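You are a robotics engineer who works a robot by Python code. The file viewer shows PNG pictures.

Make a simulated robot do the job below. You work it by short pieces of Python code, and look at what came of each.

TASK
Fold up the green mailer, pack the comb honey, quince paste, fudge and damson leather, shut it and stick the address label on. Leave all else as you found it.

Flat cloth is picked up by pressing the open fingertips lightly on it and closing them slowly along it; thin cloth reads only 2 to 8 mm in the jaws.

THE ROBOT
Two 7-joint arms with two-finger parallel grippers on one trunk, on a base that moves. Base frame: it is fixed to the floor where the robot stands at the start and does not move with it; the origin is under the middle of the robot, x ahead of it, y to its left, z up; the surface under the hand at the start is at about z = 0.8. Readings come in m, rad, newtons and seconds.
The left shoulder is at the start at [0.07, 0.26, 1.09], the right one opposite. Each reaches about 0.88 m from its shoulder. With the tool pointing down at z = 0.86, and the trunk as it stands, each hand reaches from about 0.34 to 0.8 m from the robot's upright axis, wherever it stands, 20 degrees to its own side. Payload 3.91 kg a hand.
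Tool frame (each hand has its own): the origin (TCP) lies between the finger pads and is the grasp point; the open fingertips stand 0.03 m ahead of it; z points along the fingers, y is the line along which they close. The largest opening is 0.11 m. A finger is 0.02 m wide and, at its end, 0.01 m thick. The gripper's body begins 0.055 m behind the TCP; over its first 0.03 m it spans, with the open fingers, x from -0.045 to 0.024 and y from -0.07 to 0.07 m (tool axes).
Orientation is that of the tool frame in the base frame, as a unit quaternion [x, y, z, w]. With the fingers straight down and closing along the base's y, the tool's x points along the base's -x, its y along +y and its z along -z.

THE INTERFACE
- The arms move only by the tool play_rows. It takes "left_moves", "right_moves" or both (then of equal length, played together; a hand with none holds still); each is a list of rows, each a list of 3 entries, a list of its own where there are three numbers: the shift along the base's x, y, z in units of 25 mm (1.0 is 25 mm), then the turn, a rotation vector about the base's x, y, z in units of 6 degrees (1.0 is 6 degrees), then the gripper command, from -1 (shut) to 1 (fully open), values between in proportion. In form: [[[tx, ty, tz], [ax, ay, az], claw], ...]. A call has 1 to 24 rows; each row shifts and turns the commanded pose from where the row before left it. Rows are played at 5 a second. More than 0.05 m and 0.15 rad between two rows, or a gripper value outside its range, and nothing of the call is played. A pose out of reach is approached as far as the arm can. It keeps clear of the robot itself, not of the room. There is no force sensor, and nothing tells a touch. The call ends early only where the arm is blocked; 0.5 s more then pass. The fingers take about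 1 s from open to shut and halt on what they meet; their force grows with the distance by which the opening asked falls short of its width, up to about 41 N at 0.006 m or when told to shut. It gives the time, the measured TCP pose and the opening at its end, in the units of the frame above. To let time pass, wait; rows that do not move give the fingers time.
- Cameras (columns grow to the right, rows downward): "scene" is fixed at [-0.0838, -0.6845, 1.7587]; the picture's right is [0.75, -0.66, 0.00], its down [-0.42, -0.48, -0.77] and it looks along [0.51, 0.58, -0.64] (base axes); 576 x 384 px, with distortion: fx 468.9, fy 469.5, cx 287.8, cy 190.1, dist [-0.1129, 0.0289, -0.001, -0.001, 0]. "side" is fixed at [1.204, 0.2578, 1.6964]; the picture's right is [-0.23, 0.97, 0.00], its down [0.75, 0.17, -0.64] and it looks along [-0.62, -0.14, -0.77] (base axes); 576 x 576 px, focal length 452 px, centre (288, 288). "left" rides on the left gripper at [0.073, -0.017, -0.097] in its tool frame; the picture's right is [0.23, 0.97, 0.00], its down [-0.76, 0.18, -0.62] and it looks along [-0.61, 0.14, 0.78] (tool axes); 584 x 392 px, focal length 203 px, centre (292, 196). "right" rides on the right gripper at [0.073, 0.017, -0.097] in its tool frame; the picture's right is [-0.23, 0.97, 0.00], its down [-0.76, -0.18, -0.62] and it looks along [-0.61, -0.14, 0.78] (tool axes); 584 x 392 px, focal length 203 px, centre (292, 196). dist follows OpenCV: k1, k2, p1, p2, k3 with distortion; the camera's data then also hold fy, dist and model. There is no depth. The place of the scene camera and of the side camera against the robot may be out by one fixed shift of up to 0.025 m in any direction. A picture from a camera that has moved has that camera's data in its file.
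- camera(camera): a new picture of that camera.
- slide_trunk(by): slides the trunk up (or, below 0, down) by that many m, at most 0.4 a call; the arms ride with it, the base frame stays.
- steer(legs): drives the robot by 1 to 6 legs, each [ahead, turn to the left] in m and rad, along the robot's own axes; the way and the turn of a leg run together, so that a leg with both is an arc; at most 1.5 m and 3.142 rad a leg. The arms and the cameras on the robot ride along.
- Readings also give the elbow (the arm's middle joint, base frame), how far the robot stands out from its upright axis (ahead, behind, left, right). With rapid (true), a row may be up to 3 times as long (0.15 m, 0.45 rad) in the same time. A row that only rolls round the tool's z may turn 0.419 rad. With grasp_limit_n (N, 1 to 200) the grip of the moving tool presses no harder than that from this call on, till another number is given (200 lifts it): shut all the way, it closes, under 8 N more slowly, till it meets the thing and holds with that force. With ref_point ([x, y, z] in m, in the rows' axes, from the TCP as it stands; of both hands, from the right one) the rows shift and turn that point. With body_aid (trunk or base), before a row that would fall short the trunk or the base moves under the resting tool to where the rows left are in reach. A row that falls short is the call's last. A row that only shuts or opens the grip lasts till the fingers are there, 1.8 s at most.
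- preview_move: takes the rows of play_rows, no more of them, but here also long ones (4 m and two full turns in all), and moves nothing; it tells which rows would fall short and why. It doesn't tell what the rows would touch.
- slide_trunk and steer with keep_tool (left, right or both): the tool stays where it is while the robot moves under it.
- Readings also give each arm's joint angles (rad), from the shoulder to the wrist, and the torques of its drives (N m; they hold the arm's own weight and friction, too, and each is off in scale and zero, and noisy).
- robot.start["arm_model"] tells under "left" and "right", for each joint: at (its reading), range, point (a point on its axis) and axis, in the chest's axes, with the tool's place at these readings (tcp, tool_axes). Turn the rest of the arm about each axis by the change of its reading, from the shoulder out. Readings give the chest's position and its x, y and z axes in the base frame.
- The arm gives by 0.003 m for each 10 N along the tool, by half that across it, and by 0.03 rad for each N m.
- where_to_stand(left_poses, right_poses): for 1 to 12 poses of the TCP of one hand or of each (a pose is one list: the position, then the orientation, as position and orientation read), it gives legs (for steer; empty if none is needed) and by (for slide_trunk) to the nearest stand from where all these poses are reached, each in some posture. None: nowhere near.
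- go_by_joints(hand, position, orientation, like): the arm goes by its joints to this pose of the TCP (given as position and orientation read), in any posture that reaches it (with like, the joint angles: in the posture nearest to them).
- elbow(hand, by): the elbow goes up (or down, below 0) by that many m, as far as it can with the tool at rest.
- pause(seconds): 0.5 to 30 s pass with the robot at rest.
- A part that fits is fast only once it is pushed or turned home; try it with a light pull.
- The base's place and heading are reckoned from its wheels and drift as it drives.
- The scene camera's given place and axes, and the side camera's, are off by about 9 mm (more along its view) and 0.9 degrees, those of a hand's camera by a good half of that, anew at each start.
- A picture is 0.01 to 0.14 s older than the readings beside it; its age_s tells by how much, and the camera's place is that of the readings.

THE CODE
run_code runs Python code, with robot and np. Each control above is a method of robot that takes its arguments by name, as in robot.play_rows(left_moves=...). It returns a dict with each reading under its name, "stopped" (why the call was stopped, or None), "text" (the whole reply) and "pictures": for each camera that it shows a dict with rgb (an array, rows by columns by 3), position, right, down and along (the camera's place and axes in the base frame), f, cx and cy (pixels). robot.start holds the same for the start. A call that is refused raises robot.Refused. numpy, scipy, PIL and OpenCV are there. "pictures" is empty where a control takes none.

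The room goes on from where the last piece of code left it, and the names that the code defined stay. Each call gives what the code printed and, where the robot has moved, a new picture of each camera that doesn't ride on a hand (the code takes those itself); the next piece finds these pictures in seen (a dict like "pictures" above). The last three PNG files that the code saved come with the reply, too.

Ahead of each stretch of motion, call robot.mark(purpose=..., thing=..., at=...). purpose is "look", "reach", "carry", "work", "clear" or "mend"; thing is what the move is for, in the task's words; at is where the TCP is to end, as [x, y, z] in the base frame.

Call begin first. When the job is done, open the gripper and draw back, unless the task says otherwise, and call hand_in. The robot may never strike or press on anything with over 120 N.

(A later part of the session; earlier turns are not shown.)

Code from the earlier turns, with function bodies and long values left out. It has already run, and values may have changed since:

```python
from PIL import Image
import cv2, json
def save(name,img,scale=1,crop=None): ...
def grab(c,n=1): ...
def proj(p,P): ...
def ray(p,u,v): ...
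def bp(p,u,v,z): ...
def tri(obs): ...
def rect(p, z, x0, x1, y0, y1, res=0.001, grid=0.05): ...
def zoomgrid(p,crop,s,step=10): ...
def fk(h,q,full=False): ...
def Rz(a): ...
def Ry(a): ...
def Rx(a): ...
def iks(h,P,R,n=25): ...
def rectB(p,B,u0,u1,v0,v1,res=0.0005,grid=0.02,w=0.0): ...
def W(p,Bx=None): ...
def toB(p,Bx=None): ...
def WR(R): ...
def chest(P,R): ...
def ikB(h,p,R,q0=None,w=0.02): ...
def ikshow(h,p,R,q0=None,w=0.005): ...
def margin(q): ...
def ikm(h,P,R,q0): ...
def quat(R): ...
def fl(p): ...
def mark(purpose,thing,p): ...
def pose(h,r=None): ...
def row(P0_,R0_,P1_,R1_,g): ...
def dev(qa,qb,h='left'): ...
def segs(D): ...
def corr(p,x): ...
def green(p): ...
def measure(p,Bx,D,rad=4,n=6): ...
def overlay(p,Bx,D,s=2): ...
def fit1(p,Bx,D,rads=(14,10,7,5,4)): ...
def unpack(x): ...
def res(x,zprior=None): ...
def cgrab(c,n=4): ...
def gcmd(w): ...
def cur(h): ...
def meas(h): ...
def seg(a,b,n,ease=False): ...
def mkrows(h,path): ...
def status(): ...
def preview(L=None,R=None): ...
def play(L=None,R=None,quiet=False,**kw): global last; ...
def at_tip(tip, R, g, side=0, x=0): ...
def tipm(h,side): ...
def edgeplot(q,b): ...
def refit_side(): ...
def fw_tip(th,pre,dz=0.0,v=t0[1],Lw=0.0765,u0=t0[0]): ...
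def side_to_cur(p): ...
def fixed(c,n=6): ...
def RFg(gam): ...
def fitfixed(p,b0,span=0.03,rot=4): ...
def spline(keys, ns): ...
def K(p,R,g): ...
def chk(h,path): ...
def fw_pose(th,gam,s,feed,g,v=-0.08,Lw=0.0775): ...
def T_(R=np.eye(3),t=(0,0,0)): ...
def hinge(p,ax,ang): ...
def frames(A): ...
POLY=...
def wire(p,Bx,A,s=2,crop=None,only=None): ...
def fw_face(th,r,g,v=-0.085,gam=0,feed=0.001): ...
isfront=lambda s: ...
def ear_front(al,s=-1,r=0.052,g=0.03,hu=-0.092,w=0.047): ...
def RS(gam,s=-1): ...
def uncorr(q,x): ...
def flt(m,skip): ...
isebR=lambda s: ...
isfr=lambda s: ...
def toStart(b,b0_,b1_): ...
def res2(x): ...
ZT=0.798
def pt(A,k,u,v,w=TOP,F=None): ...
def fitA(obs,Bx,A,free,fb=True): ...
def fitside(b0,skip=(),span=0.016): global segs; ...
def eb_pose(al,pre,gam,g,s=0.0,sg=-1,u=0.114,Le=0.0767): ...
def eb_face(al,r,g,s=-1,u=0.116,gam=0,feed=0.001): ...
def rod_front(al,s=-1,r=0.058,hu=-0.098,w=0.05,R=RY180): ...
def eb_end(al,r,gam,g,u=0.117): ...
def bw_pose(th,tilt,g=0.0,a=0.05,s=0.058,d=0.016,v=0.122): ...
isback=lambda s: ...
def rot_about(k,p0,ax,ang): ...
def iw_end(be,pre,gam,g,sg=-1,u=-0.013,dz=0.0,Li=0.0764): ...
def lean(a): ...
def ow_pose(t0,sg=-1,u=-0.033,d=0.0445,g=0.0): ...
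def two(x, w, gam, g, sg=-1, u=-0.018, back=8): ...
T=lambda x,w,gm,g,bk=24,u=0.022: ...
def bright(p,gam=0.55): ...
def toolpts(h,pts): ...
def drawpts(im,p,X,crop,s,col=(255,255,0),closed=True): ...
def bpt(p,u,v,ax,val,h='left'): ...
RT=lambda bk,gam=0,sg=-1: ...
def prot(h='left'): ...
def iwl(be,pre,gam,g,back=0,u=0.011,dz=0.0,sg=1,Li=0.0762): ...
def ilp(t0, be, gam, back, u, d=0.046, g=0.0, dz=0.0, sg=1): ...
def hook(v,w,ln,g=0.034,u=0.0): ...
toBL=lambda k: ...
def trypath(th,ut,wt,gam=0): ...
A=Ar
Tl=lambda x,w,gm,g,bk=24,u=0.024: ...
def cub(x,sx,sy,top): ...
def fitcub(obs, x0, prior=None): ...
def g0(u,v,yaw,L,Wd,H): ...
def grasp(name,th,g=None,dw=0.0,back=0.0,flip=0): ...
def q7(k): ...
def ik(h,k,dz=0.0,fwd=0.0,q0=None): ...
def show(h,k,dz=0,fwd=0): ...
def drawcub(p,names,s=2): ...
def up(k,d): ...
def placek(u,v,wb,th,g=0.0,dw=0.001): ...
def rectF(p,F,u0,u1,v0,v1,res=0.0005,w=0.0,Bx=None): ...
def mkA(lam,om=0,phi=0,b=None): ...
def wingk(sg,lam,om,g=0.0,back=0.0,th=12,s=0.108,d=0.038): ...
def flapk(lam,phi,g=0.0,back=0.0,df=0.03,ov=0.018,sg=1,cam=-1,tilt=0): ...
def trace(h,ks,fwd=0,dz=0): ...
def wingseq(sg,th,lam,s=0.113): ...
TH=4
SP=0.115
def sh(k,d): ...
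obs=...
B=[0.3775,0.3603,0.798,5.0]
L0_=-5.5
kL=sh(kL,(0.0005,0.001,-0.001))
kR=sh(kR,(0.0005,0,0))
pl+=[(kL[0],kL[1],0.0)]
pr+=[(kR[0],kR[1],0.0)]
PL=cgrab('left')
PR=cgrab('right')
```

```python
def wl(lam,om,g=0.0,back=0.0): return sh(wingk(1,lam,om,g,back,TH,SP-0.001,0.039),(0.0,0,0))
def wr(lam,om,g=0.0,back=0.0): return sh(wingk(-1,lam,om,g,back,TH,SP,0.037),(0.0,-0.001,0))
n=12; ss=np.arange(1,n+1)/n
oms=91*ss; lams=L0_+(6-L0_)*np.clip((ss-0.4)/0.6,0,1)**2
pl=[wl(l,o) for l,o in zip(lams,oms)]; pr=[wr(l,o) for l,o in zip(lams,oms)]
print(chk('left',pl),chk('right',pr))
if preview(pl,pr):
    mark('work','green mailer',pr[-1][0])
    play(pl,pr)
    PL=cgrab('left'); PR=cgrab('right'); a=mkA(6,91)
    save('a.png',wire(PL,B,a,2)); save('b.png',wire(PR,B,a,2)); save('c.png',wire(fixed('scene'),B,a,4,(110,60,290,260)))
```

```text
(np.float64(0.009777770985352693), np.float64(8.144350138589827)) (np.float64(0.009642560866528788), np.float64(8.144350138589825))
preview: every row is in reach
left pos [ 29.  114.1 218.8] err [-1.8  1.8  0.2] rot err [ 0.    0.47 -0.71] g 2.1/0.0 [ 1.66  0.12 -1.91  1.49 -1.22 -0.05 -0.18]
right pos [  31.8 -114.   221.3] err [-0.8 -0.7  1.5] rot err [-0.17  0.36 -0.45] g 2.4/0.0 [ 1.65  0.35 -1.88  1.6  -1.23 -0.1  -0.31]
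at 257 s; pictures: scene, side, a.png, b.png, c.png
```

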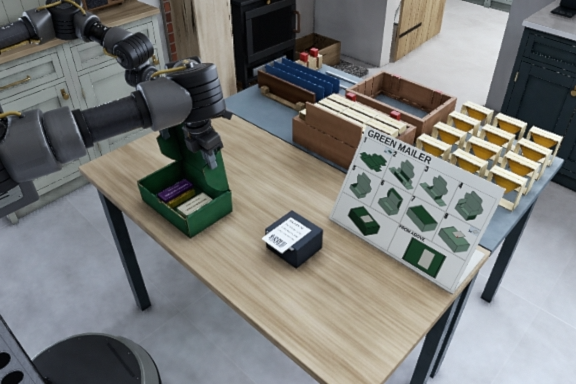

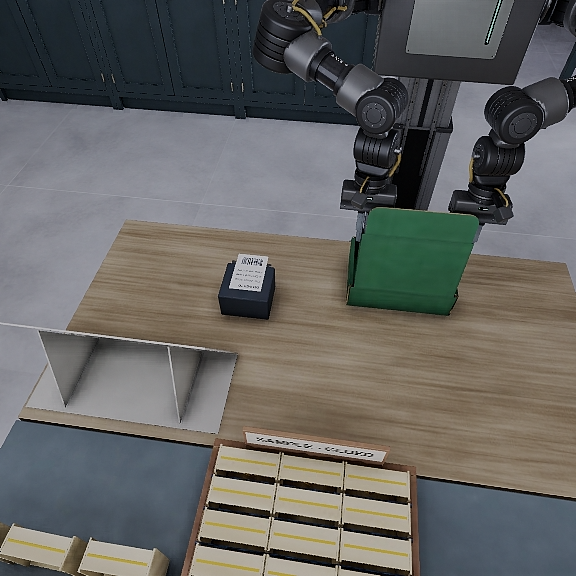

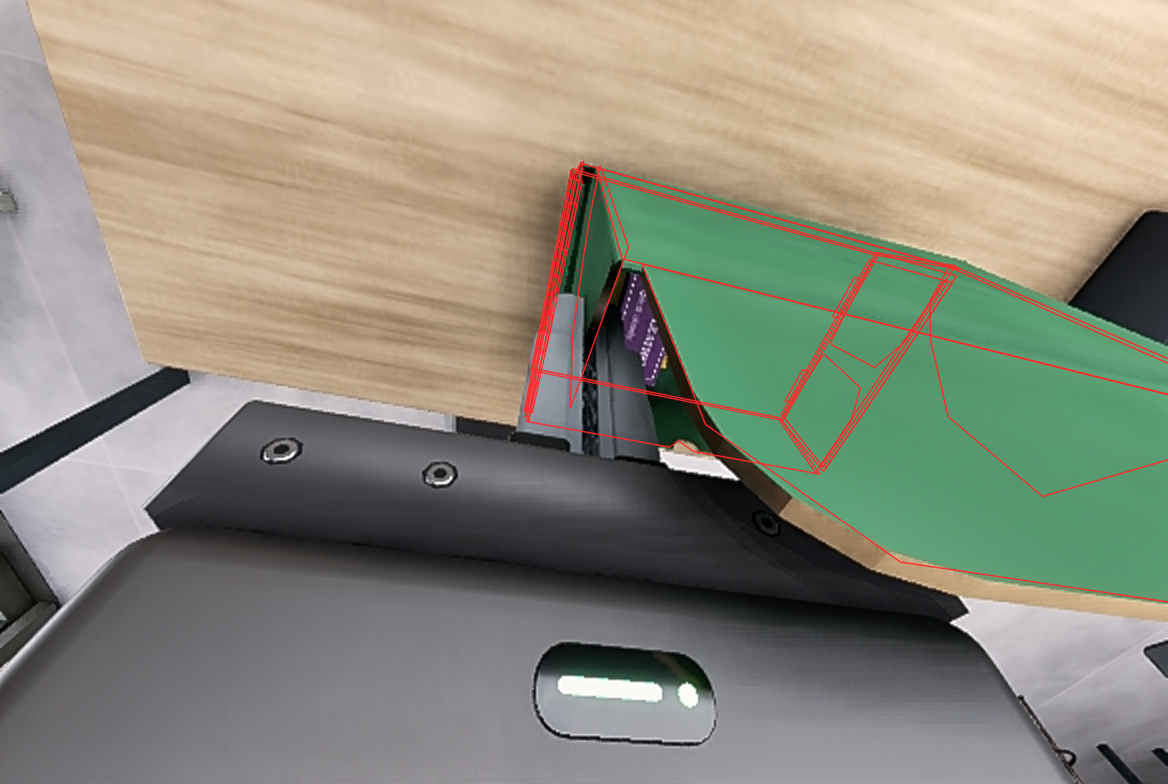

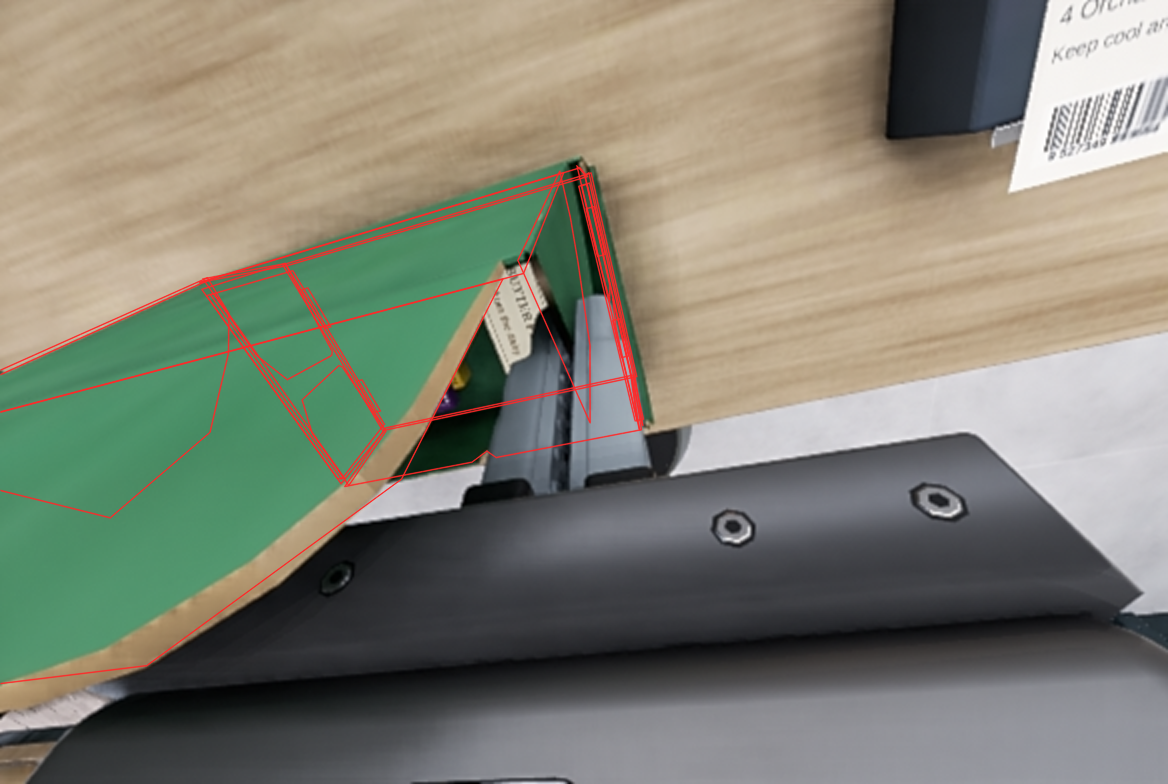

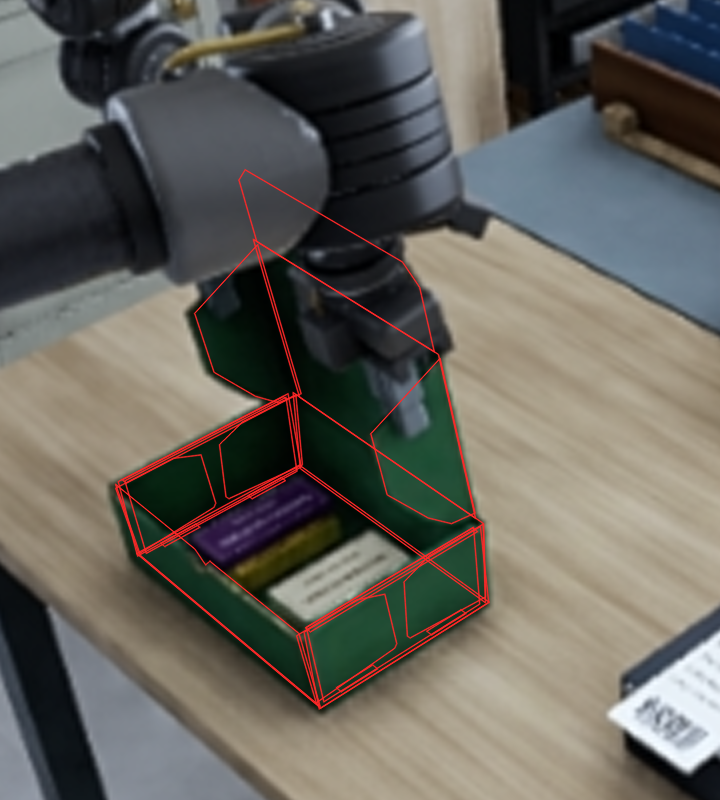

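```python
n=9; ss=np.arange(1,n+1)/n
lams=6+(44-6)*(0.5*ss+0.5*ss*ss*(3-2*ss))
pl=[wl(l,91.5) for l in lams]; pr=[wr(l,91) for l in lams]
print(chk('left',pl),chk('right',pr))
if preview(pl,pr):
    mark('work','green mailer',pr[-1][0])
    play(pl,pr)
    PL=cgrab('left'); PR=cgrab('right'); a=mkA(44,91)
    save('a.png',wire(PL,B,a,2)); save('b.png',wire(PR,B,a,2)); save('c.png',wire(fixed('side'),B,a,5,(320,150,500,330)))
```

```text
(np.float64(0.013928105147996887), np.float64(5.2647462277092)) (np.float64(0.013968213799269486), np.float64(5.264746227709203))
preview: every row is in reach
left pos [-43.1 110.9 157.9] err [ 0.9 -1.   3.8] rot err [ 0.28  0.19 -0.4 ] g 2.1/0.0 [ 1.58 -0.21 -2.36  1.94 -1.43 -0.92  0.88]
right pos [ -44.7 -115.4  156.5] err [-1.5 -2.1  0.3] rot err [ 0.39  0.01 -0.79] g 2.4/0.0 [ 1.5   0.17 -2.26  2.1  -1.46 -1.17  0.66]
at 259 s; pictures: scene, side, a.png, b.png, c.png
```

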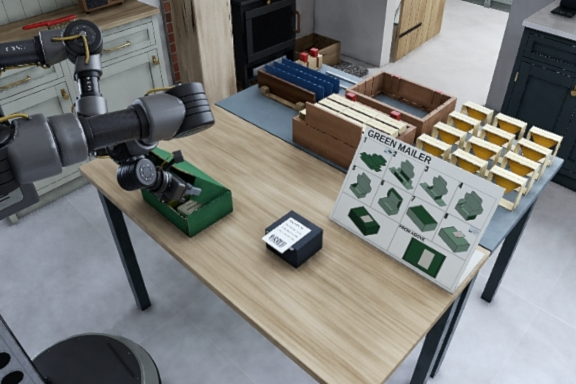

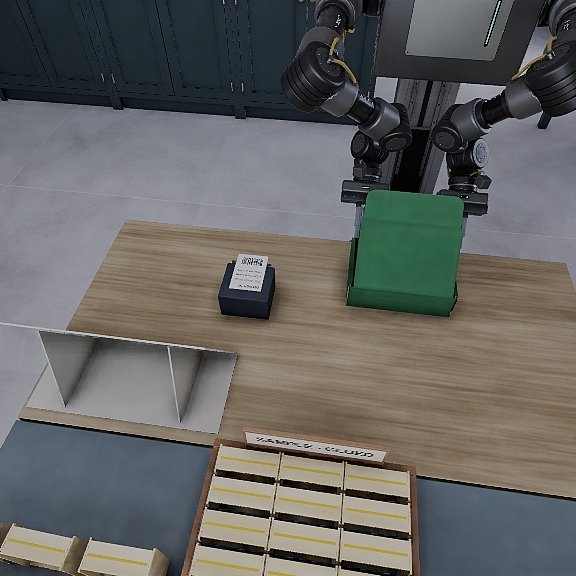

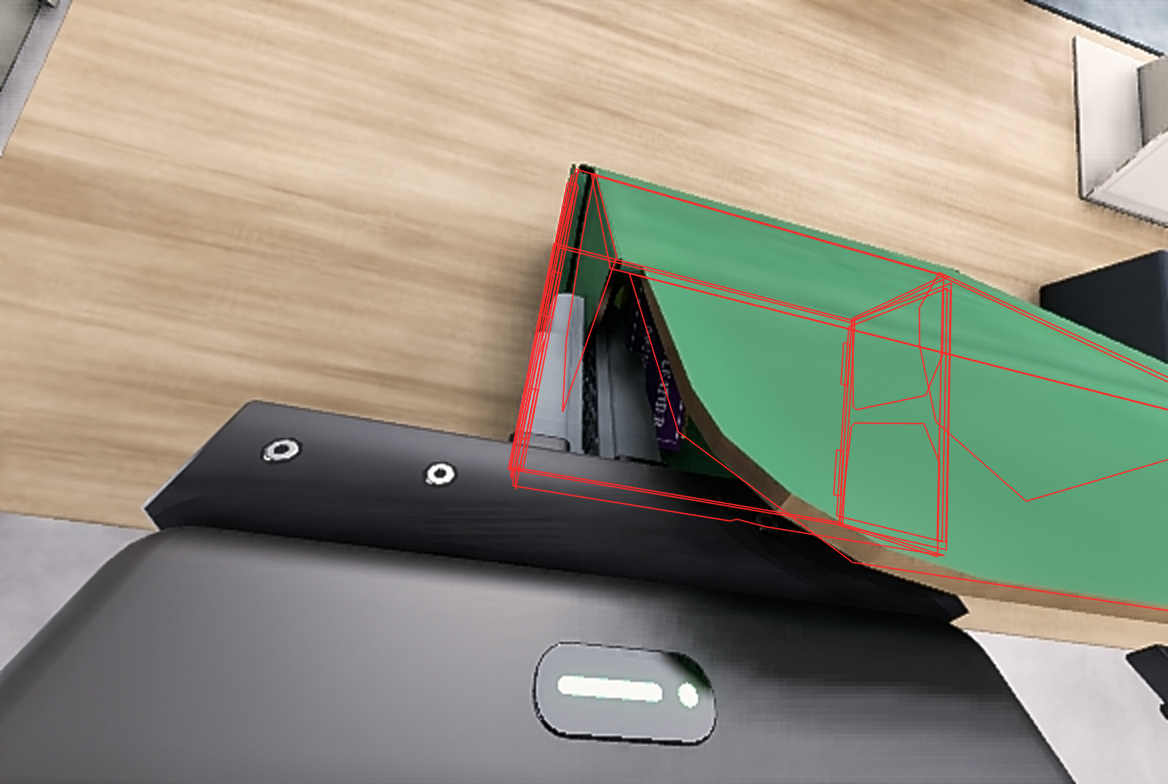

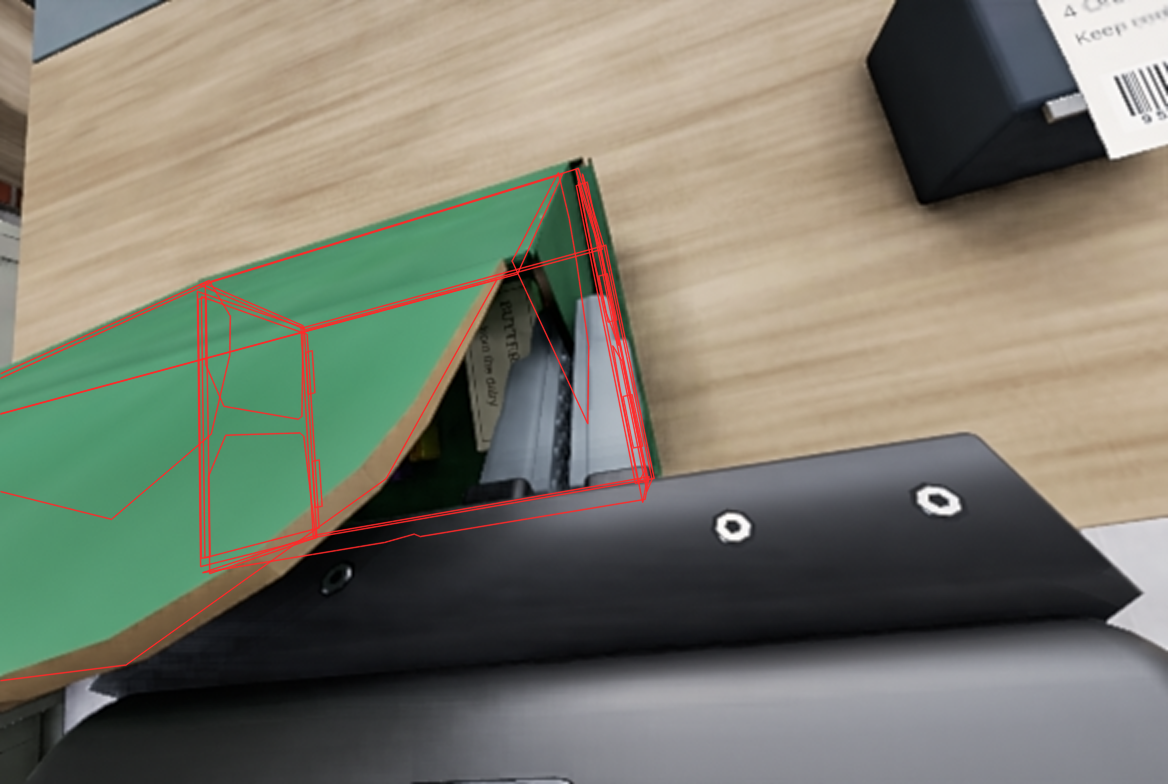

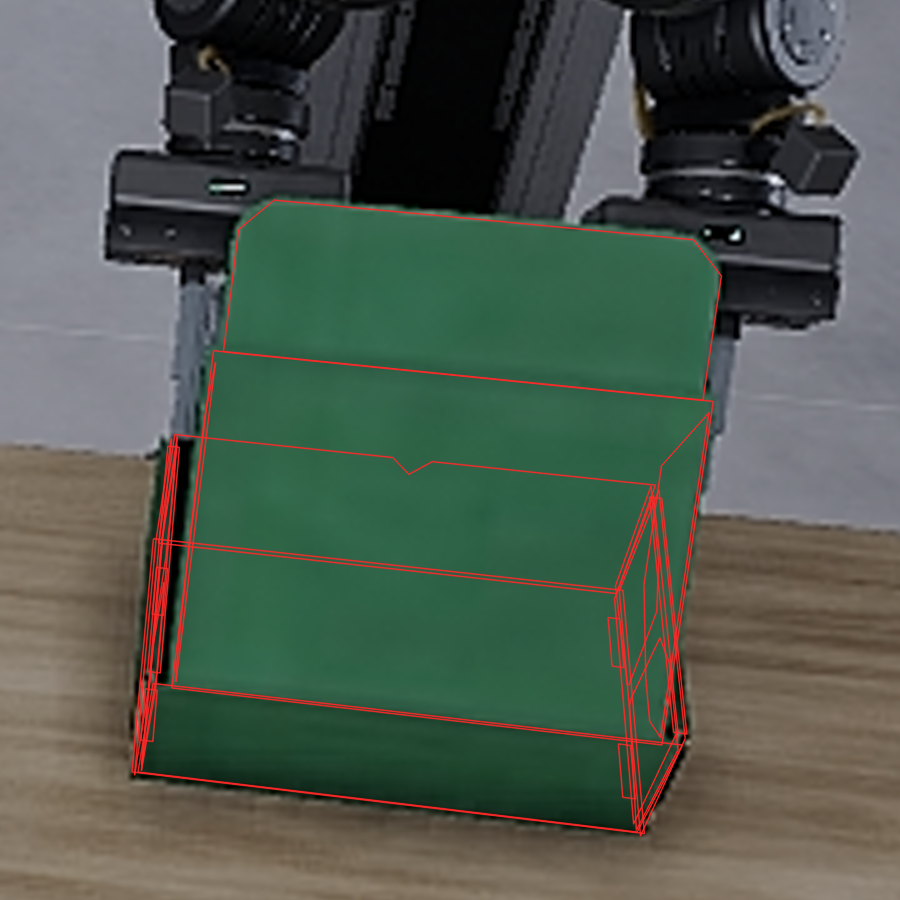

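```python
from scipy.spatial import cKDTree
from matplotlib.path import Path as MPath
```

```text
Traceback (most recent call last):
  File "code149", line 3, in <module>
    from matplotlib.path import Path as MPath
ModuleNotFoundError: No module named 'matplotlib'
at 259 s; pictures: none, as the robot has not moved
```

```python
from scipy.spatial import cKDTree
def polypts(pl,st=3):
    pl=np.array(pl,float); lo,hi=pl.min(0),pl.max(0); out=[]
    c=pl.astype(np.float32).reshape(-1,1,2)
    for u in np.arange(lo[0],hi[0]+.1,st):
        for v in np.arange(lo[1],hi[1]+.1,st):
            if cv2.pointPolygonTest(c,(float(u),float(v)),False)>=0: out.append((u,v))
    for a,b in zip(pl,np.roll(pl,-1,0)):
        for s in np.linspace(0,1,int(np.linalg.norm(b-a)/1.5)+2): out.append(tuple(a+(b-a)*s))
    o=np.array(out)/1e3; return np.c_[o,np.full(len(o),0.0015),np.ones(len(o))]
PP={k:polypts(v) for k,v in POLY.items() if k in('f','b','lid','flap','oL','oR','sL','sR','wL','wR')}
def gboxes(hh,g):
    cy=-0.017 if hh=='left' else 0.017
    return {'f+':((-0.01,g/2,0.007),(0.01,g/2+0.01,0.032)),'f-':((-0.01,-g/2-0.01,0.007),(0.01,-g/2,0.032)),
            'F+':((-0.012,g/2,-0.055),(0.012,g/2+0.018,0.007)),'F-':((-0.012,-g/2-0.018,-0.055),(0.012,-g/2,0.007)),
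            'rail':((-0.024,-0.056,-0.10),(0.024,0.056,-0.055)),'prot':((-0.045,-0.02,-0.10),(0,0.02,-0.059)),
            'body':((-0.045,-0.045,-0.17),(0.045,0.045,-0.10)),'cam':((0.04,cy-0.022,-0.14),(0.105,cy+0.022,-0.093)),'wrist':((-0.06,-0.06,-0.30),(0.06,0.06,-0.17))}
def clear(hh,k,a,skip=(),extra=None):
    F=frames(a); res=[]
    P={n:(p@F[n].T)[:,:3] for n,p in PP.items() if n not in skip}
    if extra: P.update(extra)
    for n,X in P.items():
        Y=(X-k[0])@k[1]
        for gn,(lo,hi) in gboxes(hh,k[2]).items():
            d=np.linalg.norm(np.maximum(np.maximum(np.array(lo)-Y,Y-np.array(hi)),0),axis=1).min()-0.0015
            res.append((round(d*1e3,1),n,gn))
    for gn,(lo,hi) in gboxes(hh,k[2]).items():
        C=np.array([[x,y,z] for x in (lo[0],hi[0]) for y in (lo[1],hi[1]) for z in (lo[2],hi[2])])@k[1].T+k[0]
        res.append((round(C[:,2].min()*1e3,1),'table',gn))
    return [(float(r[0]),)+r[1:] for r in sorted(res)[:3]]
DF,OV,TL=0.046,0.017,-4
def fk(lam,phi,g=0.0,back=0.0): return flapk(lam,phi,g,back,DF,OV,1,-1,TL)
a44=mkA(44,89)
k0=cur('left'); k1=sh(wl(44,90,0.026,0.0),(0,0.002,0)); k2=sh(wl(44,90,0.03,0.040),(0,0.004,0))
kp=fk(44,0,0.03,0.045); kg=fk(44,0,0.03,0)
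k3=seg(k2,kp,5)[0]; k3=(k2[0]+np.array([0,0.05,0.004]),k3[1],0.03)
path=spline([k1,k2,k3,kp,kg],[3,3,12,3])
print(chk('left',[k1]+path))
for i,k in enumerate(path): print(i,np.round(k[0]*1e3),clear('left',k,a44))
trace('left',[(i,k) for i,k in enumerate(path) if i%2==0]+[('t%d'%p,fk(l,p)) for l,p in ((46,25),(48,50),(52,75),(58,99),(68,99))])
for l,p in ((44,0),(48,50),(58,95),(58,99),(64,99),(67,99),(68,97)): print(l,p,clear('left',fk(l,p,0.003),mkA(l,89,p),skip=('flap',)))
```

```text
(np.float64(0.02375584766104864), np.float64(8.314759979491061))
0 [-58. 115. 166.] [(10.8, 'wL', 'f+'), (13.8, 'wL', 'f-'), (18.1, 'wL', 'F+')]
1 [-69. 116. 176.] [(12.2, 'wL', 'f+'), (16.6, 'wL', 'f-'), (23.6, 'flap', 'rail')]
2 [-74. 117. 181.] [(15.3, 'wL', 'f+'), (20.7, 'wL', 'f-'), (25.8, 'flap', 'rail')]
3 [-74. 130. 183.] [(12.3, 'wL', 'f+'), (20.0, 'flap', 'rail'), (26.3, 'flap', 'F+')]
4 [-74. 154. 184.] [(18.9, 'wL', 'f+'), (25.3, 'flap', 'rail'), (27.7, 'flap', 'F+')]
5 [-74. 167. 185.] [(28.4, 'wL', 'f+'), (34.5, 'flap', 'F+'), (37.3, 'lid', 'f+')]
6 [-73. 167. 187.] [(28.9, 'wL', 'f+'), (33.6, 'flap', 'F+'), (35.5, 'lid', 'f+')]
7 [-72. 167. 190.] [(29.3, 'wL', 'f+'), (33.0, 'flap', 'F+'), (33.2, 'lid', 'f+')]
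8 [-70. 168. 193.] [(29.8, 'wL', 'f+'), (30.6, 'lid', 'f+'), (31.6, 'flap', 'f+')]
9 [-68. 168. 196.] [(28.1, 'flap', 'f+'), (28.4, 'lid', 'f+'), (30.1, 'wL', 'f+')]
10 [-65. 168. 200.] [(24.9, 'flap', 'f+'), (27.0, 'lid', 'f+'), (30.5, 'wL', 'f+')]
11 [-63. 168. 204.] [(21.9, 'flap', 'f+'), (27.0, 'lid', 'f+'), (31.0, 'wL', 'f+')]
12 [-60. 168. 208.] [(18.8, 'flap', 'f+'), (28.4, 'lid', 'f+'), (32.6, 'wL', 'f+')]
13 [-57. 168. 211.] [(18.2, 'flap', 'f+'), (30.5, 'lid', 'f+'), (34.5, 'wL', 'f+')]
14 [-55. 168. 215.] [(20.9, 'flap', 'f+'), (32.4, 'lid', 'f+'), (36.5, 'wL', 'f+')]
15 [-53. 168. 217.] [(23.9, 'flap', 'f+'), (35.1, 'lid', 'f+'), (36.7, 'flap', 'f-')]
16 [-52. 168. 220.] [(27.0, 'flap', 'f+'), (32.8, 'flap', 'f-'), (38.1, 'lid', 'f+')]
17 [-51. 168. 221.] [(29.6, 'flap', 'f+'), (29.6, 'flap', 'f-'), (41.1, 'lid', 'f+')]
18 [-52. 161. 222.] [(22.8, 'flap', 'f-'), (23.4, 'flap', 'f+'), (38.2, 'lid', 'f-')]
19 [-52. 143. 223.] [(13.2, 'flap', 'f-'), (14.1, 'flap', 'f+'), (28.9, 'flap', 'F-')]
20 [-54. 123. 223.] [(13.5, 'flap', 'f+'), (13.5, 'flap', 'f-'), (15.1, 'flap', 'F+')]
Traceback (most recent call last):
  File "code10", line 6, in f
    p,r=fk(h,q)
        ~~^^^^^
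  File "code150", line 33, in fk
    def fk(lam,phi,g=0.0,back=0.0): return flapk(lam,phi,g,back,DF,OV,1,-1,TL)
                                           ~~~~~^^^^^^^^^^^^^^^^^^^^^^^^^^^^^^
  File "code134", line 10, in flapk
    F=frames(mkA(lam,90,phi))['flap']; t=np.radians(tilt)
             ~~~^^^^^^^^^^^^
  File "code134", line 3, in mkA
    a=dict(A); a['b']=A['b'] if b is None else b; a.update(lid=lam+90-a['b'],wL=om,wR=om,flap=phi); return a   # lam: lid's lean from upright
                                                               ~~~^~~
TypeError: can only concatenate str (not "int") to str
at 259 s; pictures: none, as the robot has not moved
```

```python
import linecache
src=''.join(linecache.getlines('code5')); j=src.index('def fk('); exec(src[j:src.index("for h in ['left','right']:",j)])
def flk(lam,phi,g=0.0,back=0.0): return flapk(lam,phi,g,back,DF,OV,1,-1,TL)
trace('left',[(i,k) for i,k in enumerate(path) if i%2==0]+[('t%d'%p,flk(l,p)) for l,p in ((46,25),(48,50),(52,75),(58,99),(68,99))])
for l,p in ((44,0),(48,50),(58,95),(58,99),(64,99),(67,99),(68,97)): print(l,p,clear('left',flk(l,p,0.003),mkA(l,89,p),skip=('flap',)))
preview([k1]+path,None)
```

```text
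0 [ 1.65 -0.31 -2.46  2.02 -1.41 -0.88  1.04] e0.2/0.1 m0.05
   2 [ 1.7  -0.39 -2.5   2.1  -1.44 -0.84  1.19] e0.2/0.1 m0.01
   4 [ 1.61  0.19 -2.2   2.22 -1.15 -1.01  0.54] e0.1/0.0 m0.29
   6 [ 1.28  0.64 -1.69  2.21 -0.93 -0.82 -0.13] e0.0/0.0 m0.30
   8 [ 1.1   0.77 -1.43  2.14 -0.82 -0.5  -0.3 ] e0.0/0.0 m0.38
   10 [ 0.98  0.83 -1.29  2.02 -0.74 -0.17 -0.33] e0.0/0.0 m0.49
   12 [ 0.9   0.84 -1.2   1.89 -0.68  0.14 -0.31] e0.0/0.0 m0.63
   14 [ 0.8   0.81 -1.11  1.74 -0.64  0.43 -0.25] e0.0/0.0 m0.77
   16 [ 0.71  0.76 -1.05  1.61 -0.59  0.69 -0.17] e0.0/0.0 m0.87
   18 [ 0.68  0.72 -1.04  1.55 -0.53  0.79 -0.1 ] e0.0/0.0 m0.93
   20 [ 0.68  0.65 -1.04  1.57 -0.52  0.71 -0.09] e0.0/0.0 m0.94
   t25 [ 0.67  0.66 -1.09  1.57 -0.51  0.71 -0.59] e0.0/0.0 m0.94
   t50 [ 0.66  0.65 -1.12  1.53 -0.53  0.71 -1.11] e0.0/0.0 m0.94
   t75 [ 0.69  0.64 -1.24  1.47 -0.43  0.73 -1.62] e0.0/0.0 m1.03
   t99 [ 0.79  0.63 -1.52  1.4  -0.13  0.76 -2.01] e0.0/0.0 m0.99
   t99 [ 0.8   0.6  -1.65  1.33  0.03  0.79 -2.13] e0.0/0.0 m0.87
44 0 [(30.9, 'lid', 'F+'), (30.9, 'lid', 'F-'), (32.9, 'lid', 'f+')]
48 50 [(21.8, 'wL', 'F-'), (27.5, 'wL', 'f-'), (30.9, 'lid', 'F+')]
58 95 [(0.5, 'wL', 'F-'), (1.4, 'wL', 'f-'), (13.5, 'wL', 'F+')]
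58 99 [(-1.0, 'wL', 'f-'), (0.5, 'wL', 'F-'), (11.3, 'wL', 'F+')]
64 99 [(-1.0, 'wL', 'f-'), (0.5, 'wL', 'F-'), (8.4, 'sL', 'F-')]
67 99 [(-1.0, 'wL', 'f-'), (0.5, 'wL', 'F-'), (1.0, 'sL', 'F-')]
68 97 [(-1.4, 'sL', 'F-'), (-1.1, 'oL', 'F-'), (0.1, 'wL', 'f-')]
preview: every row is in reach
at 259 s; pictures: scene, side
```

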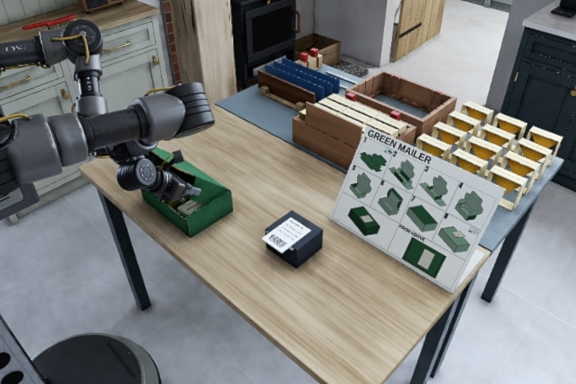

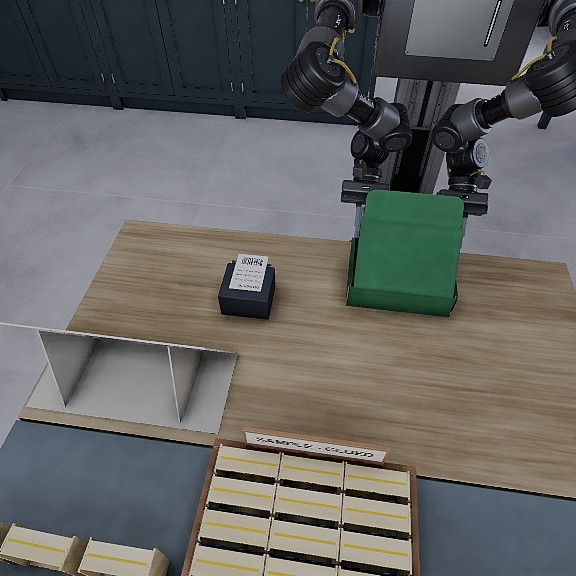

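```python
OV=0.0135
kp=flk(44,0,0.03,0.035); kg=flk(44,0,0.03,0)
k1=sh(wl(44,90,0.02,0.0),(0,0.002,0)); k2=sh(wl(44,90,0.026,0.036),(0,0.005,0))
k3=seg(k2,kp,7)[1]; k3=(k2[0]+np.array([0.002,0.045,0.006]),k3[1],0.03)
path=[k1,k1]+spline([k1,k2,k3,kp],[3,5,11])
print(chk('left',path),min(clear('left',k,a44)[0] for k in path[3:]))
if preview(path,None):
    mark('reach','green mailer',kp[0])
    play(path,None)
    PL=cgrab('left'); PR=cgrab('right'); a=mkA(44,89)
    save('a.png',wire(PL,B,a,2)); save('b.png',PL,2); save('c.png',wire(fixed('side'),B,a,5,(320,150,520,330)))
```

```text
(np.float64(0.016266167471258048), np.float64(8.098792187815974)) (8.1, 'wL', 'f+')
preview: every row is in reach
left pos [-53.7 160.8 221.9] err [-1.9 -0.9  0.4] rot err [-0.8  -0.93 -0.13] g 29.3/30.0 [ 0.99  0.77 -1.71  1.57  0.18  0.84  0.24]
right pos [ -44.3 -113.3  157.7] err [-1.1  0.   1.5] rot err [-0.24  0.29 -0.19] g 2.4/0.0 [ 1.51  0.16 -2.27  2.09 -1.44 -1.16  0.63]
at 264 s; pictures: scene, side, a.png, b.png, c.png
```

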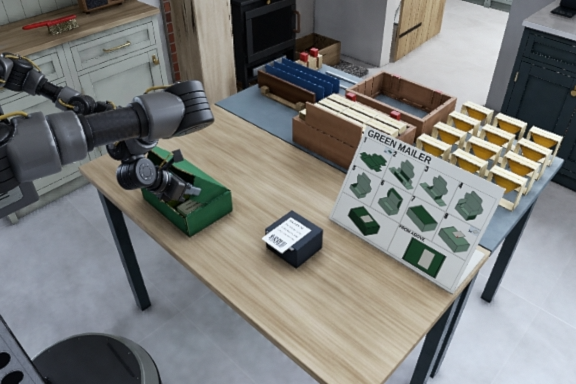

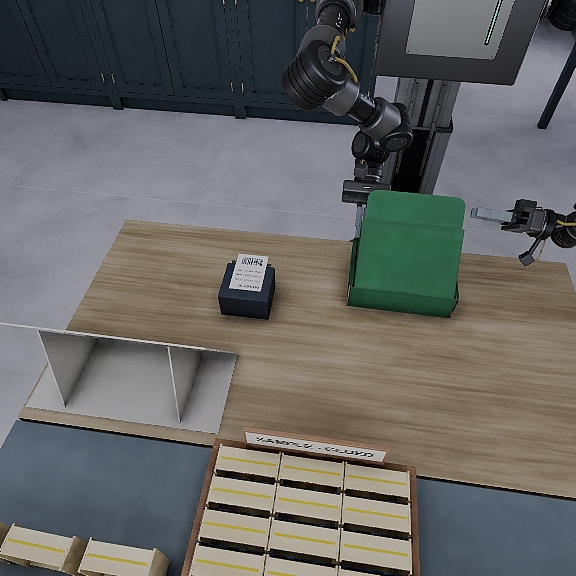

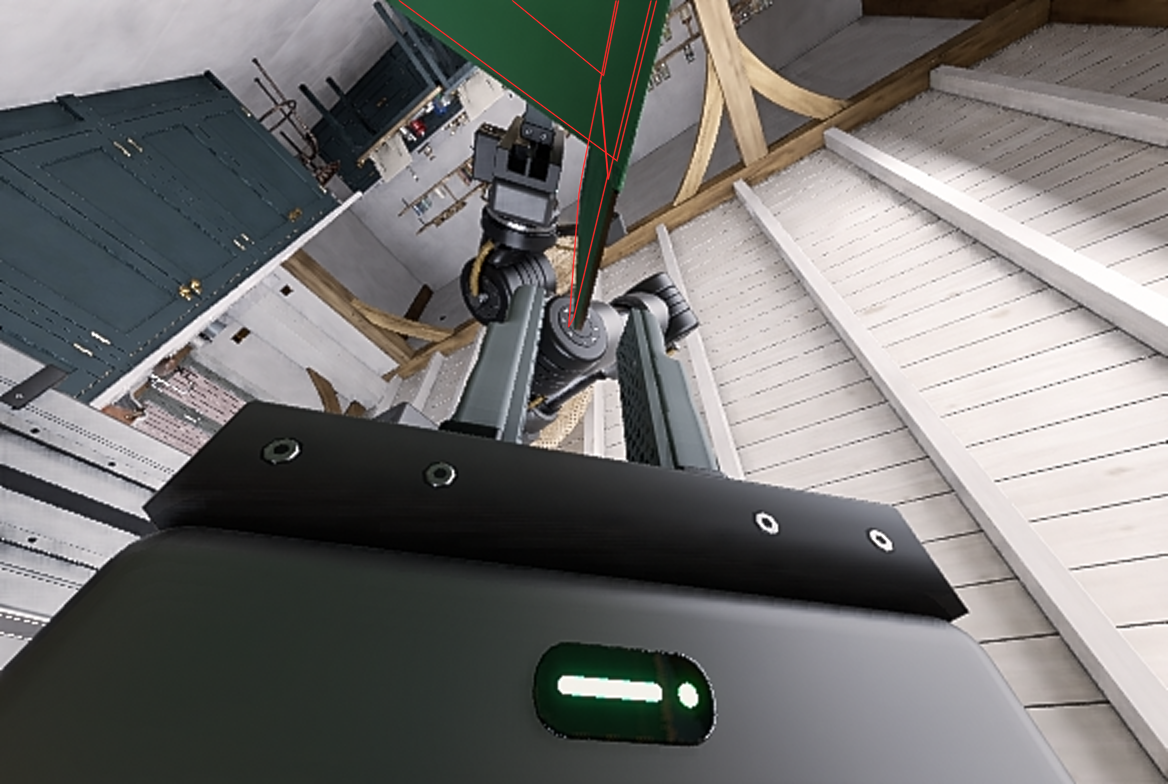

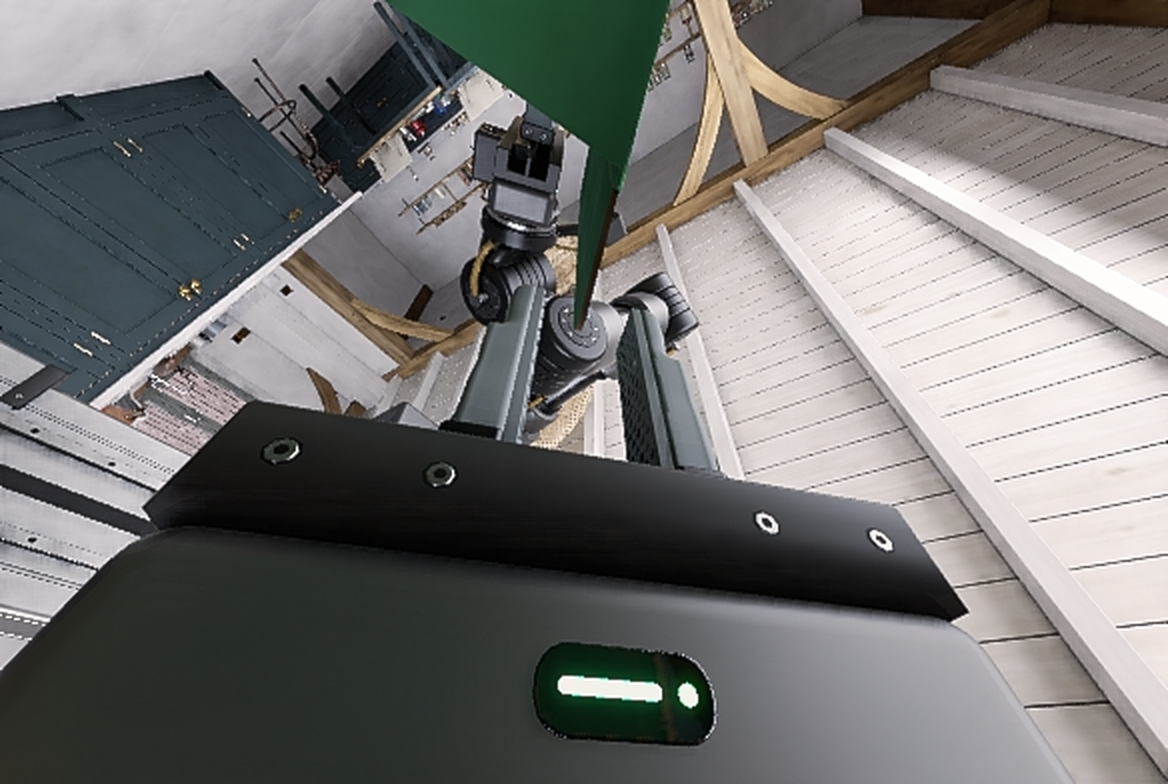

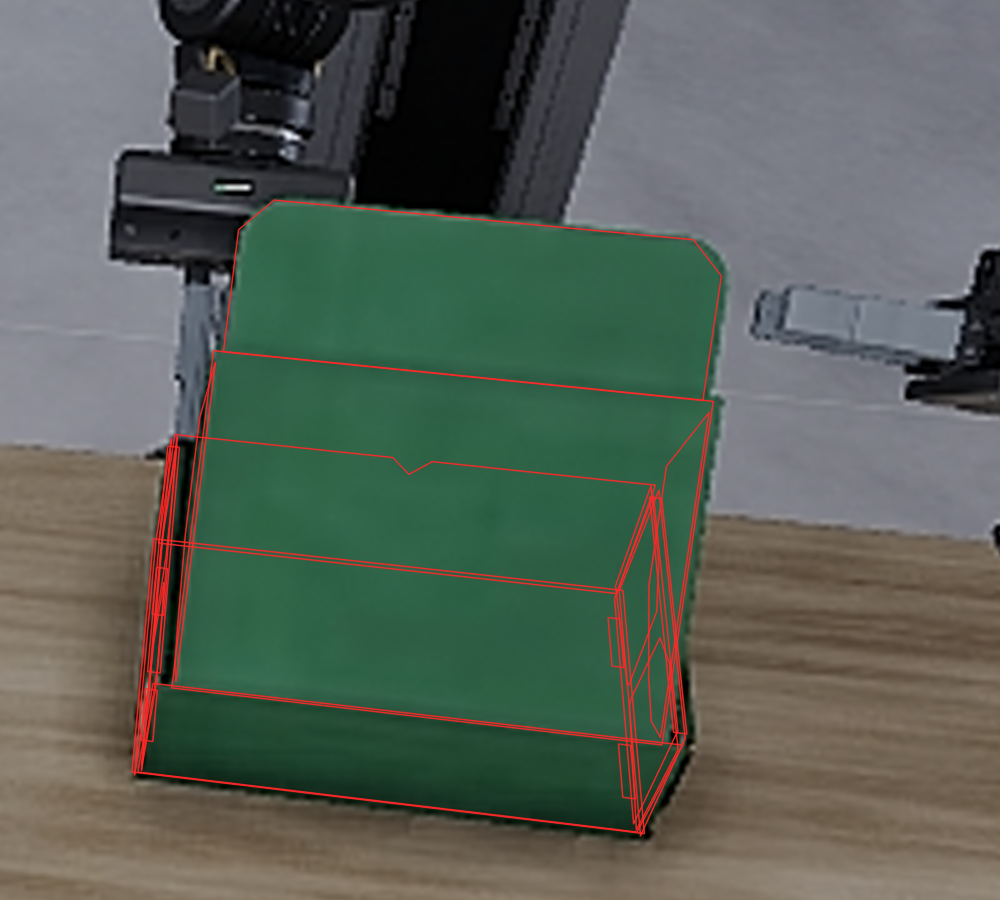

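```python
ps=fixed('side')
im=dict(PL); im['rgb']=np.clip((np.asarray(PL['rgb'],float)/255)**0.6*255,0,255)
Image.fromarray(zoomgrid(im,(240,0,360,180),6)).save('a.png')
Image.fromarray(zoomgrid(ps,(430,180,500,330),7)).save('b.png')
a=mkA(44,89)
for n,u,v in (('lid',316,113),('flap',316,108.4),('flap',372,108.4),('wL',310.7,113),('wL',286,180.7)):
    print(n,u,v,[np.round(proj(PL,W(pt(a,n,u,v,w))),1) for w in (0,0.003)],np.round(proj(ps,W(pt(a,n,u,v,0))),1))
print(proj(ps,W(tipm('left',1))),proj(ps,W(tipm('left',-1))),proj(PL,W(tipm('left',1))),proj(PL,W(tipm('left',-1))))
```

```text
lid 316 113 [array([308.7,  90.7]), array([304.1,  89.6])] [463.  230.2]
flap 316 108.4 [array([308.4,  88.5]), array([303.9,  87.4])] [460.9 230. ]
flap 372 108.4 [array([290.5, 159.5]), array([287. , 158.8])] [464.6 205.1]
wL 310.7 113 [array([308.8,  81.7]), array([308.5,  80.4])] [463.2 232.7]
wL 286 180.7 [array([187.2,  -7.4]), array([189.5,  -7.2])] [454.6 243.4]
[474.9926 210.2364] [471.0545 211.2786] [308.9886 166.6412] [269.8809 158.3409]
at 264 s; pictures: a.png, b.png
```

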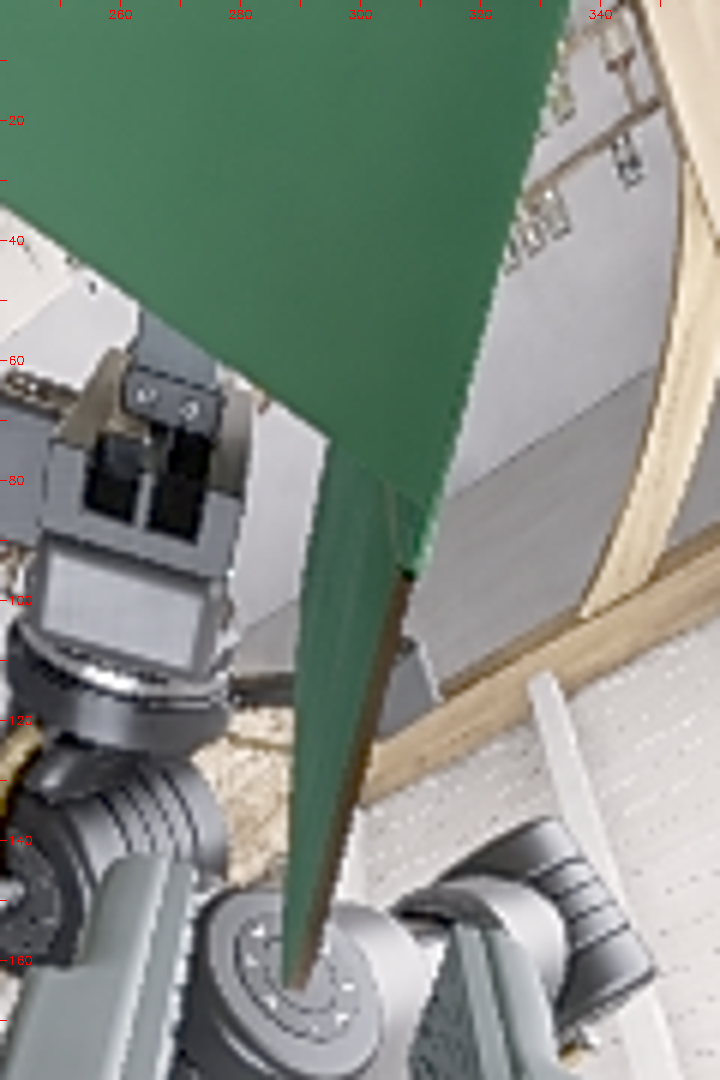

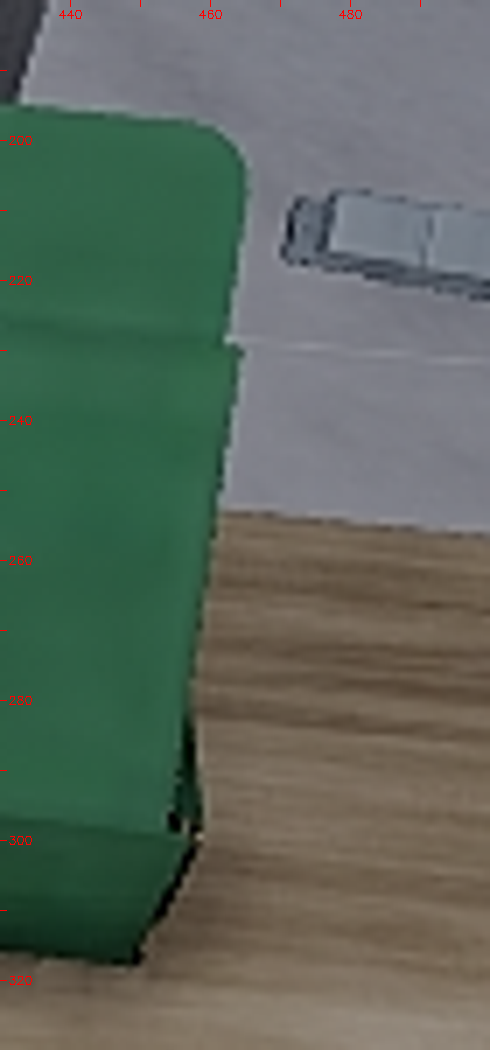

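```python
im=dict(PR); im['rgb']=np.clip((np.asarray(PR['rgb'],float)/255)**0.7*255,0,255)
Image.fromarray(zoomgrid(im,(80,60,350,260),4)).save('a.png')
im=dict(ps); im['rgb']=np.clip((np.asarray(ps['rgb'],float)/255)**0.6*255,0,255)
Image.fromarray(zoomgrid(im,(335,180,480,325),7)).save('b.png')
pc=fixed('scene'); im=dict(pc); im['rgb']=np.clip((np.asarray(pc['rgb'],float)/255)**0.6*255,0,255)
Image.fromarray(zoomgrid(im,(125,135,245,245),8)).save('c.png')
```

```text
at 264 s; pictures: a.png, b.png, c.png
```

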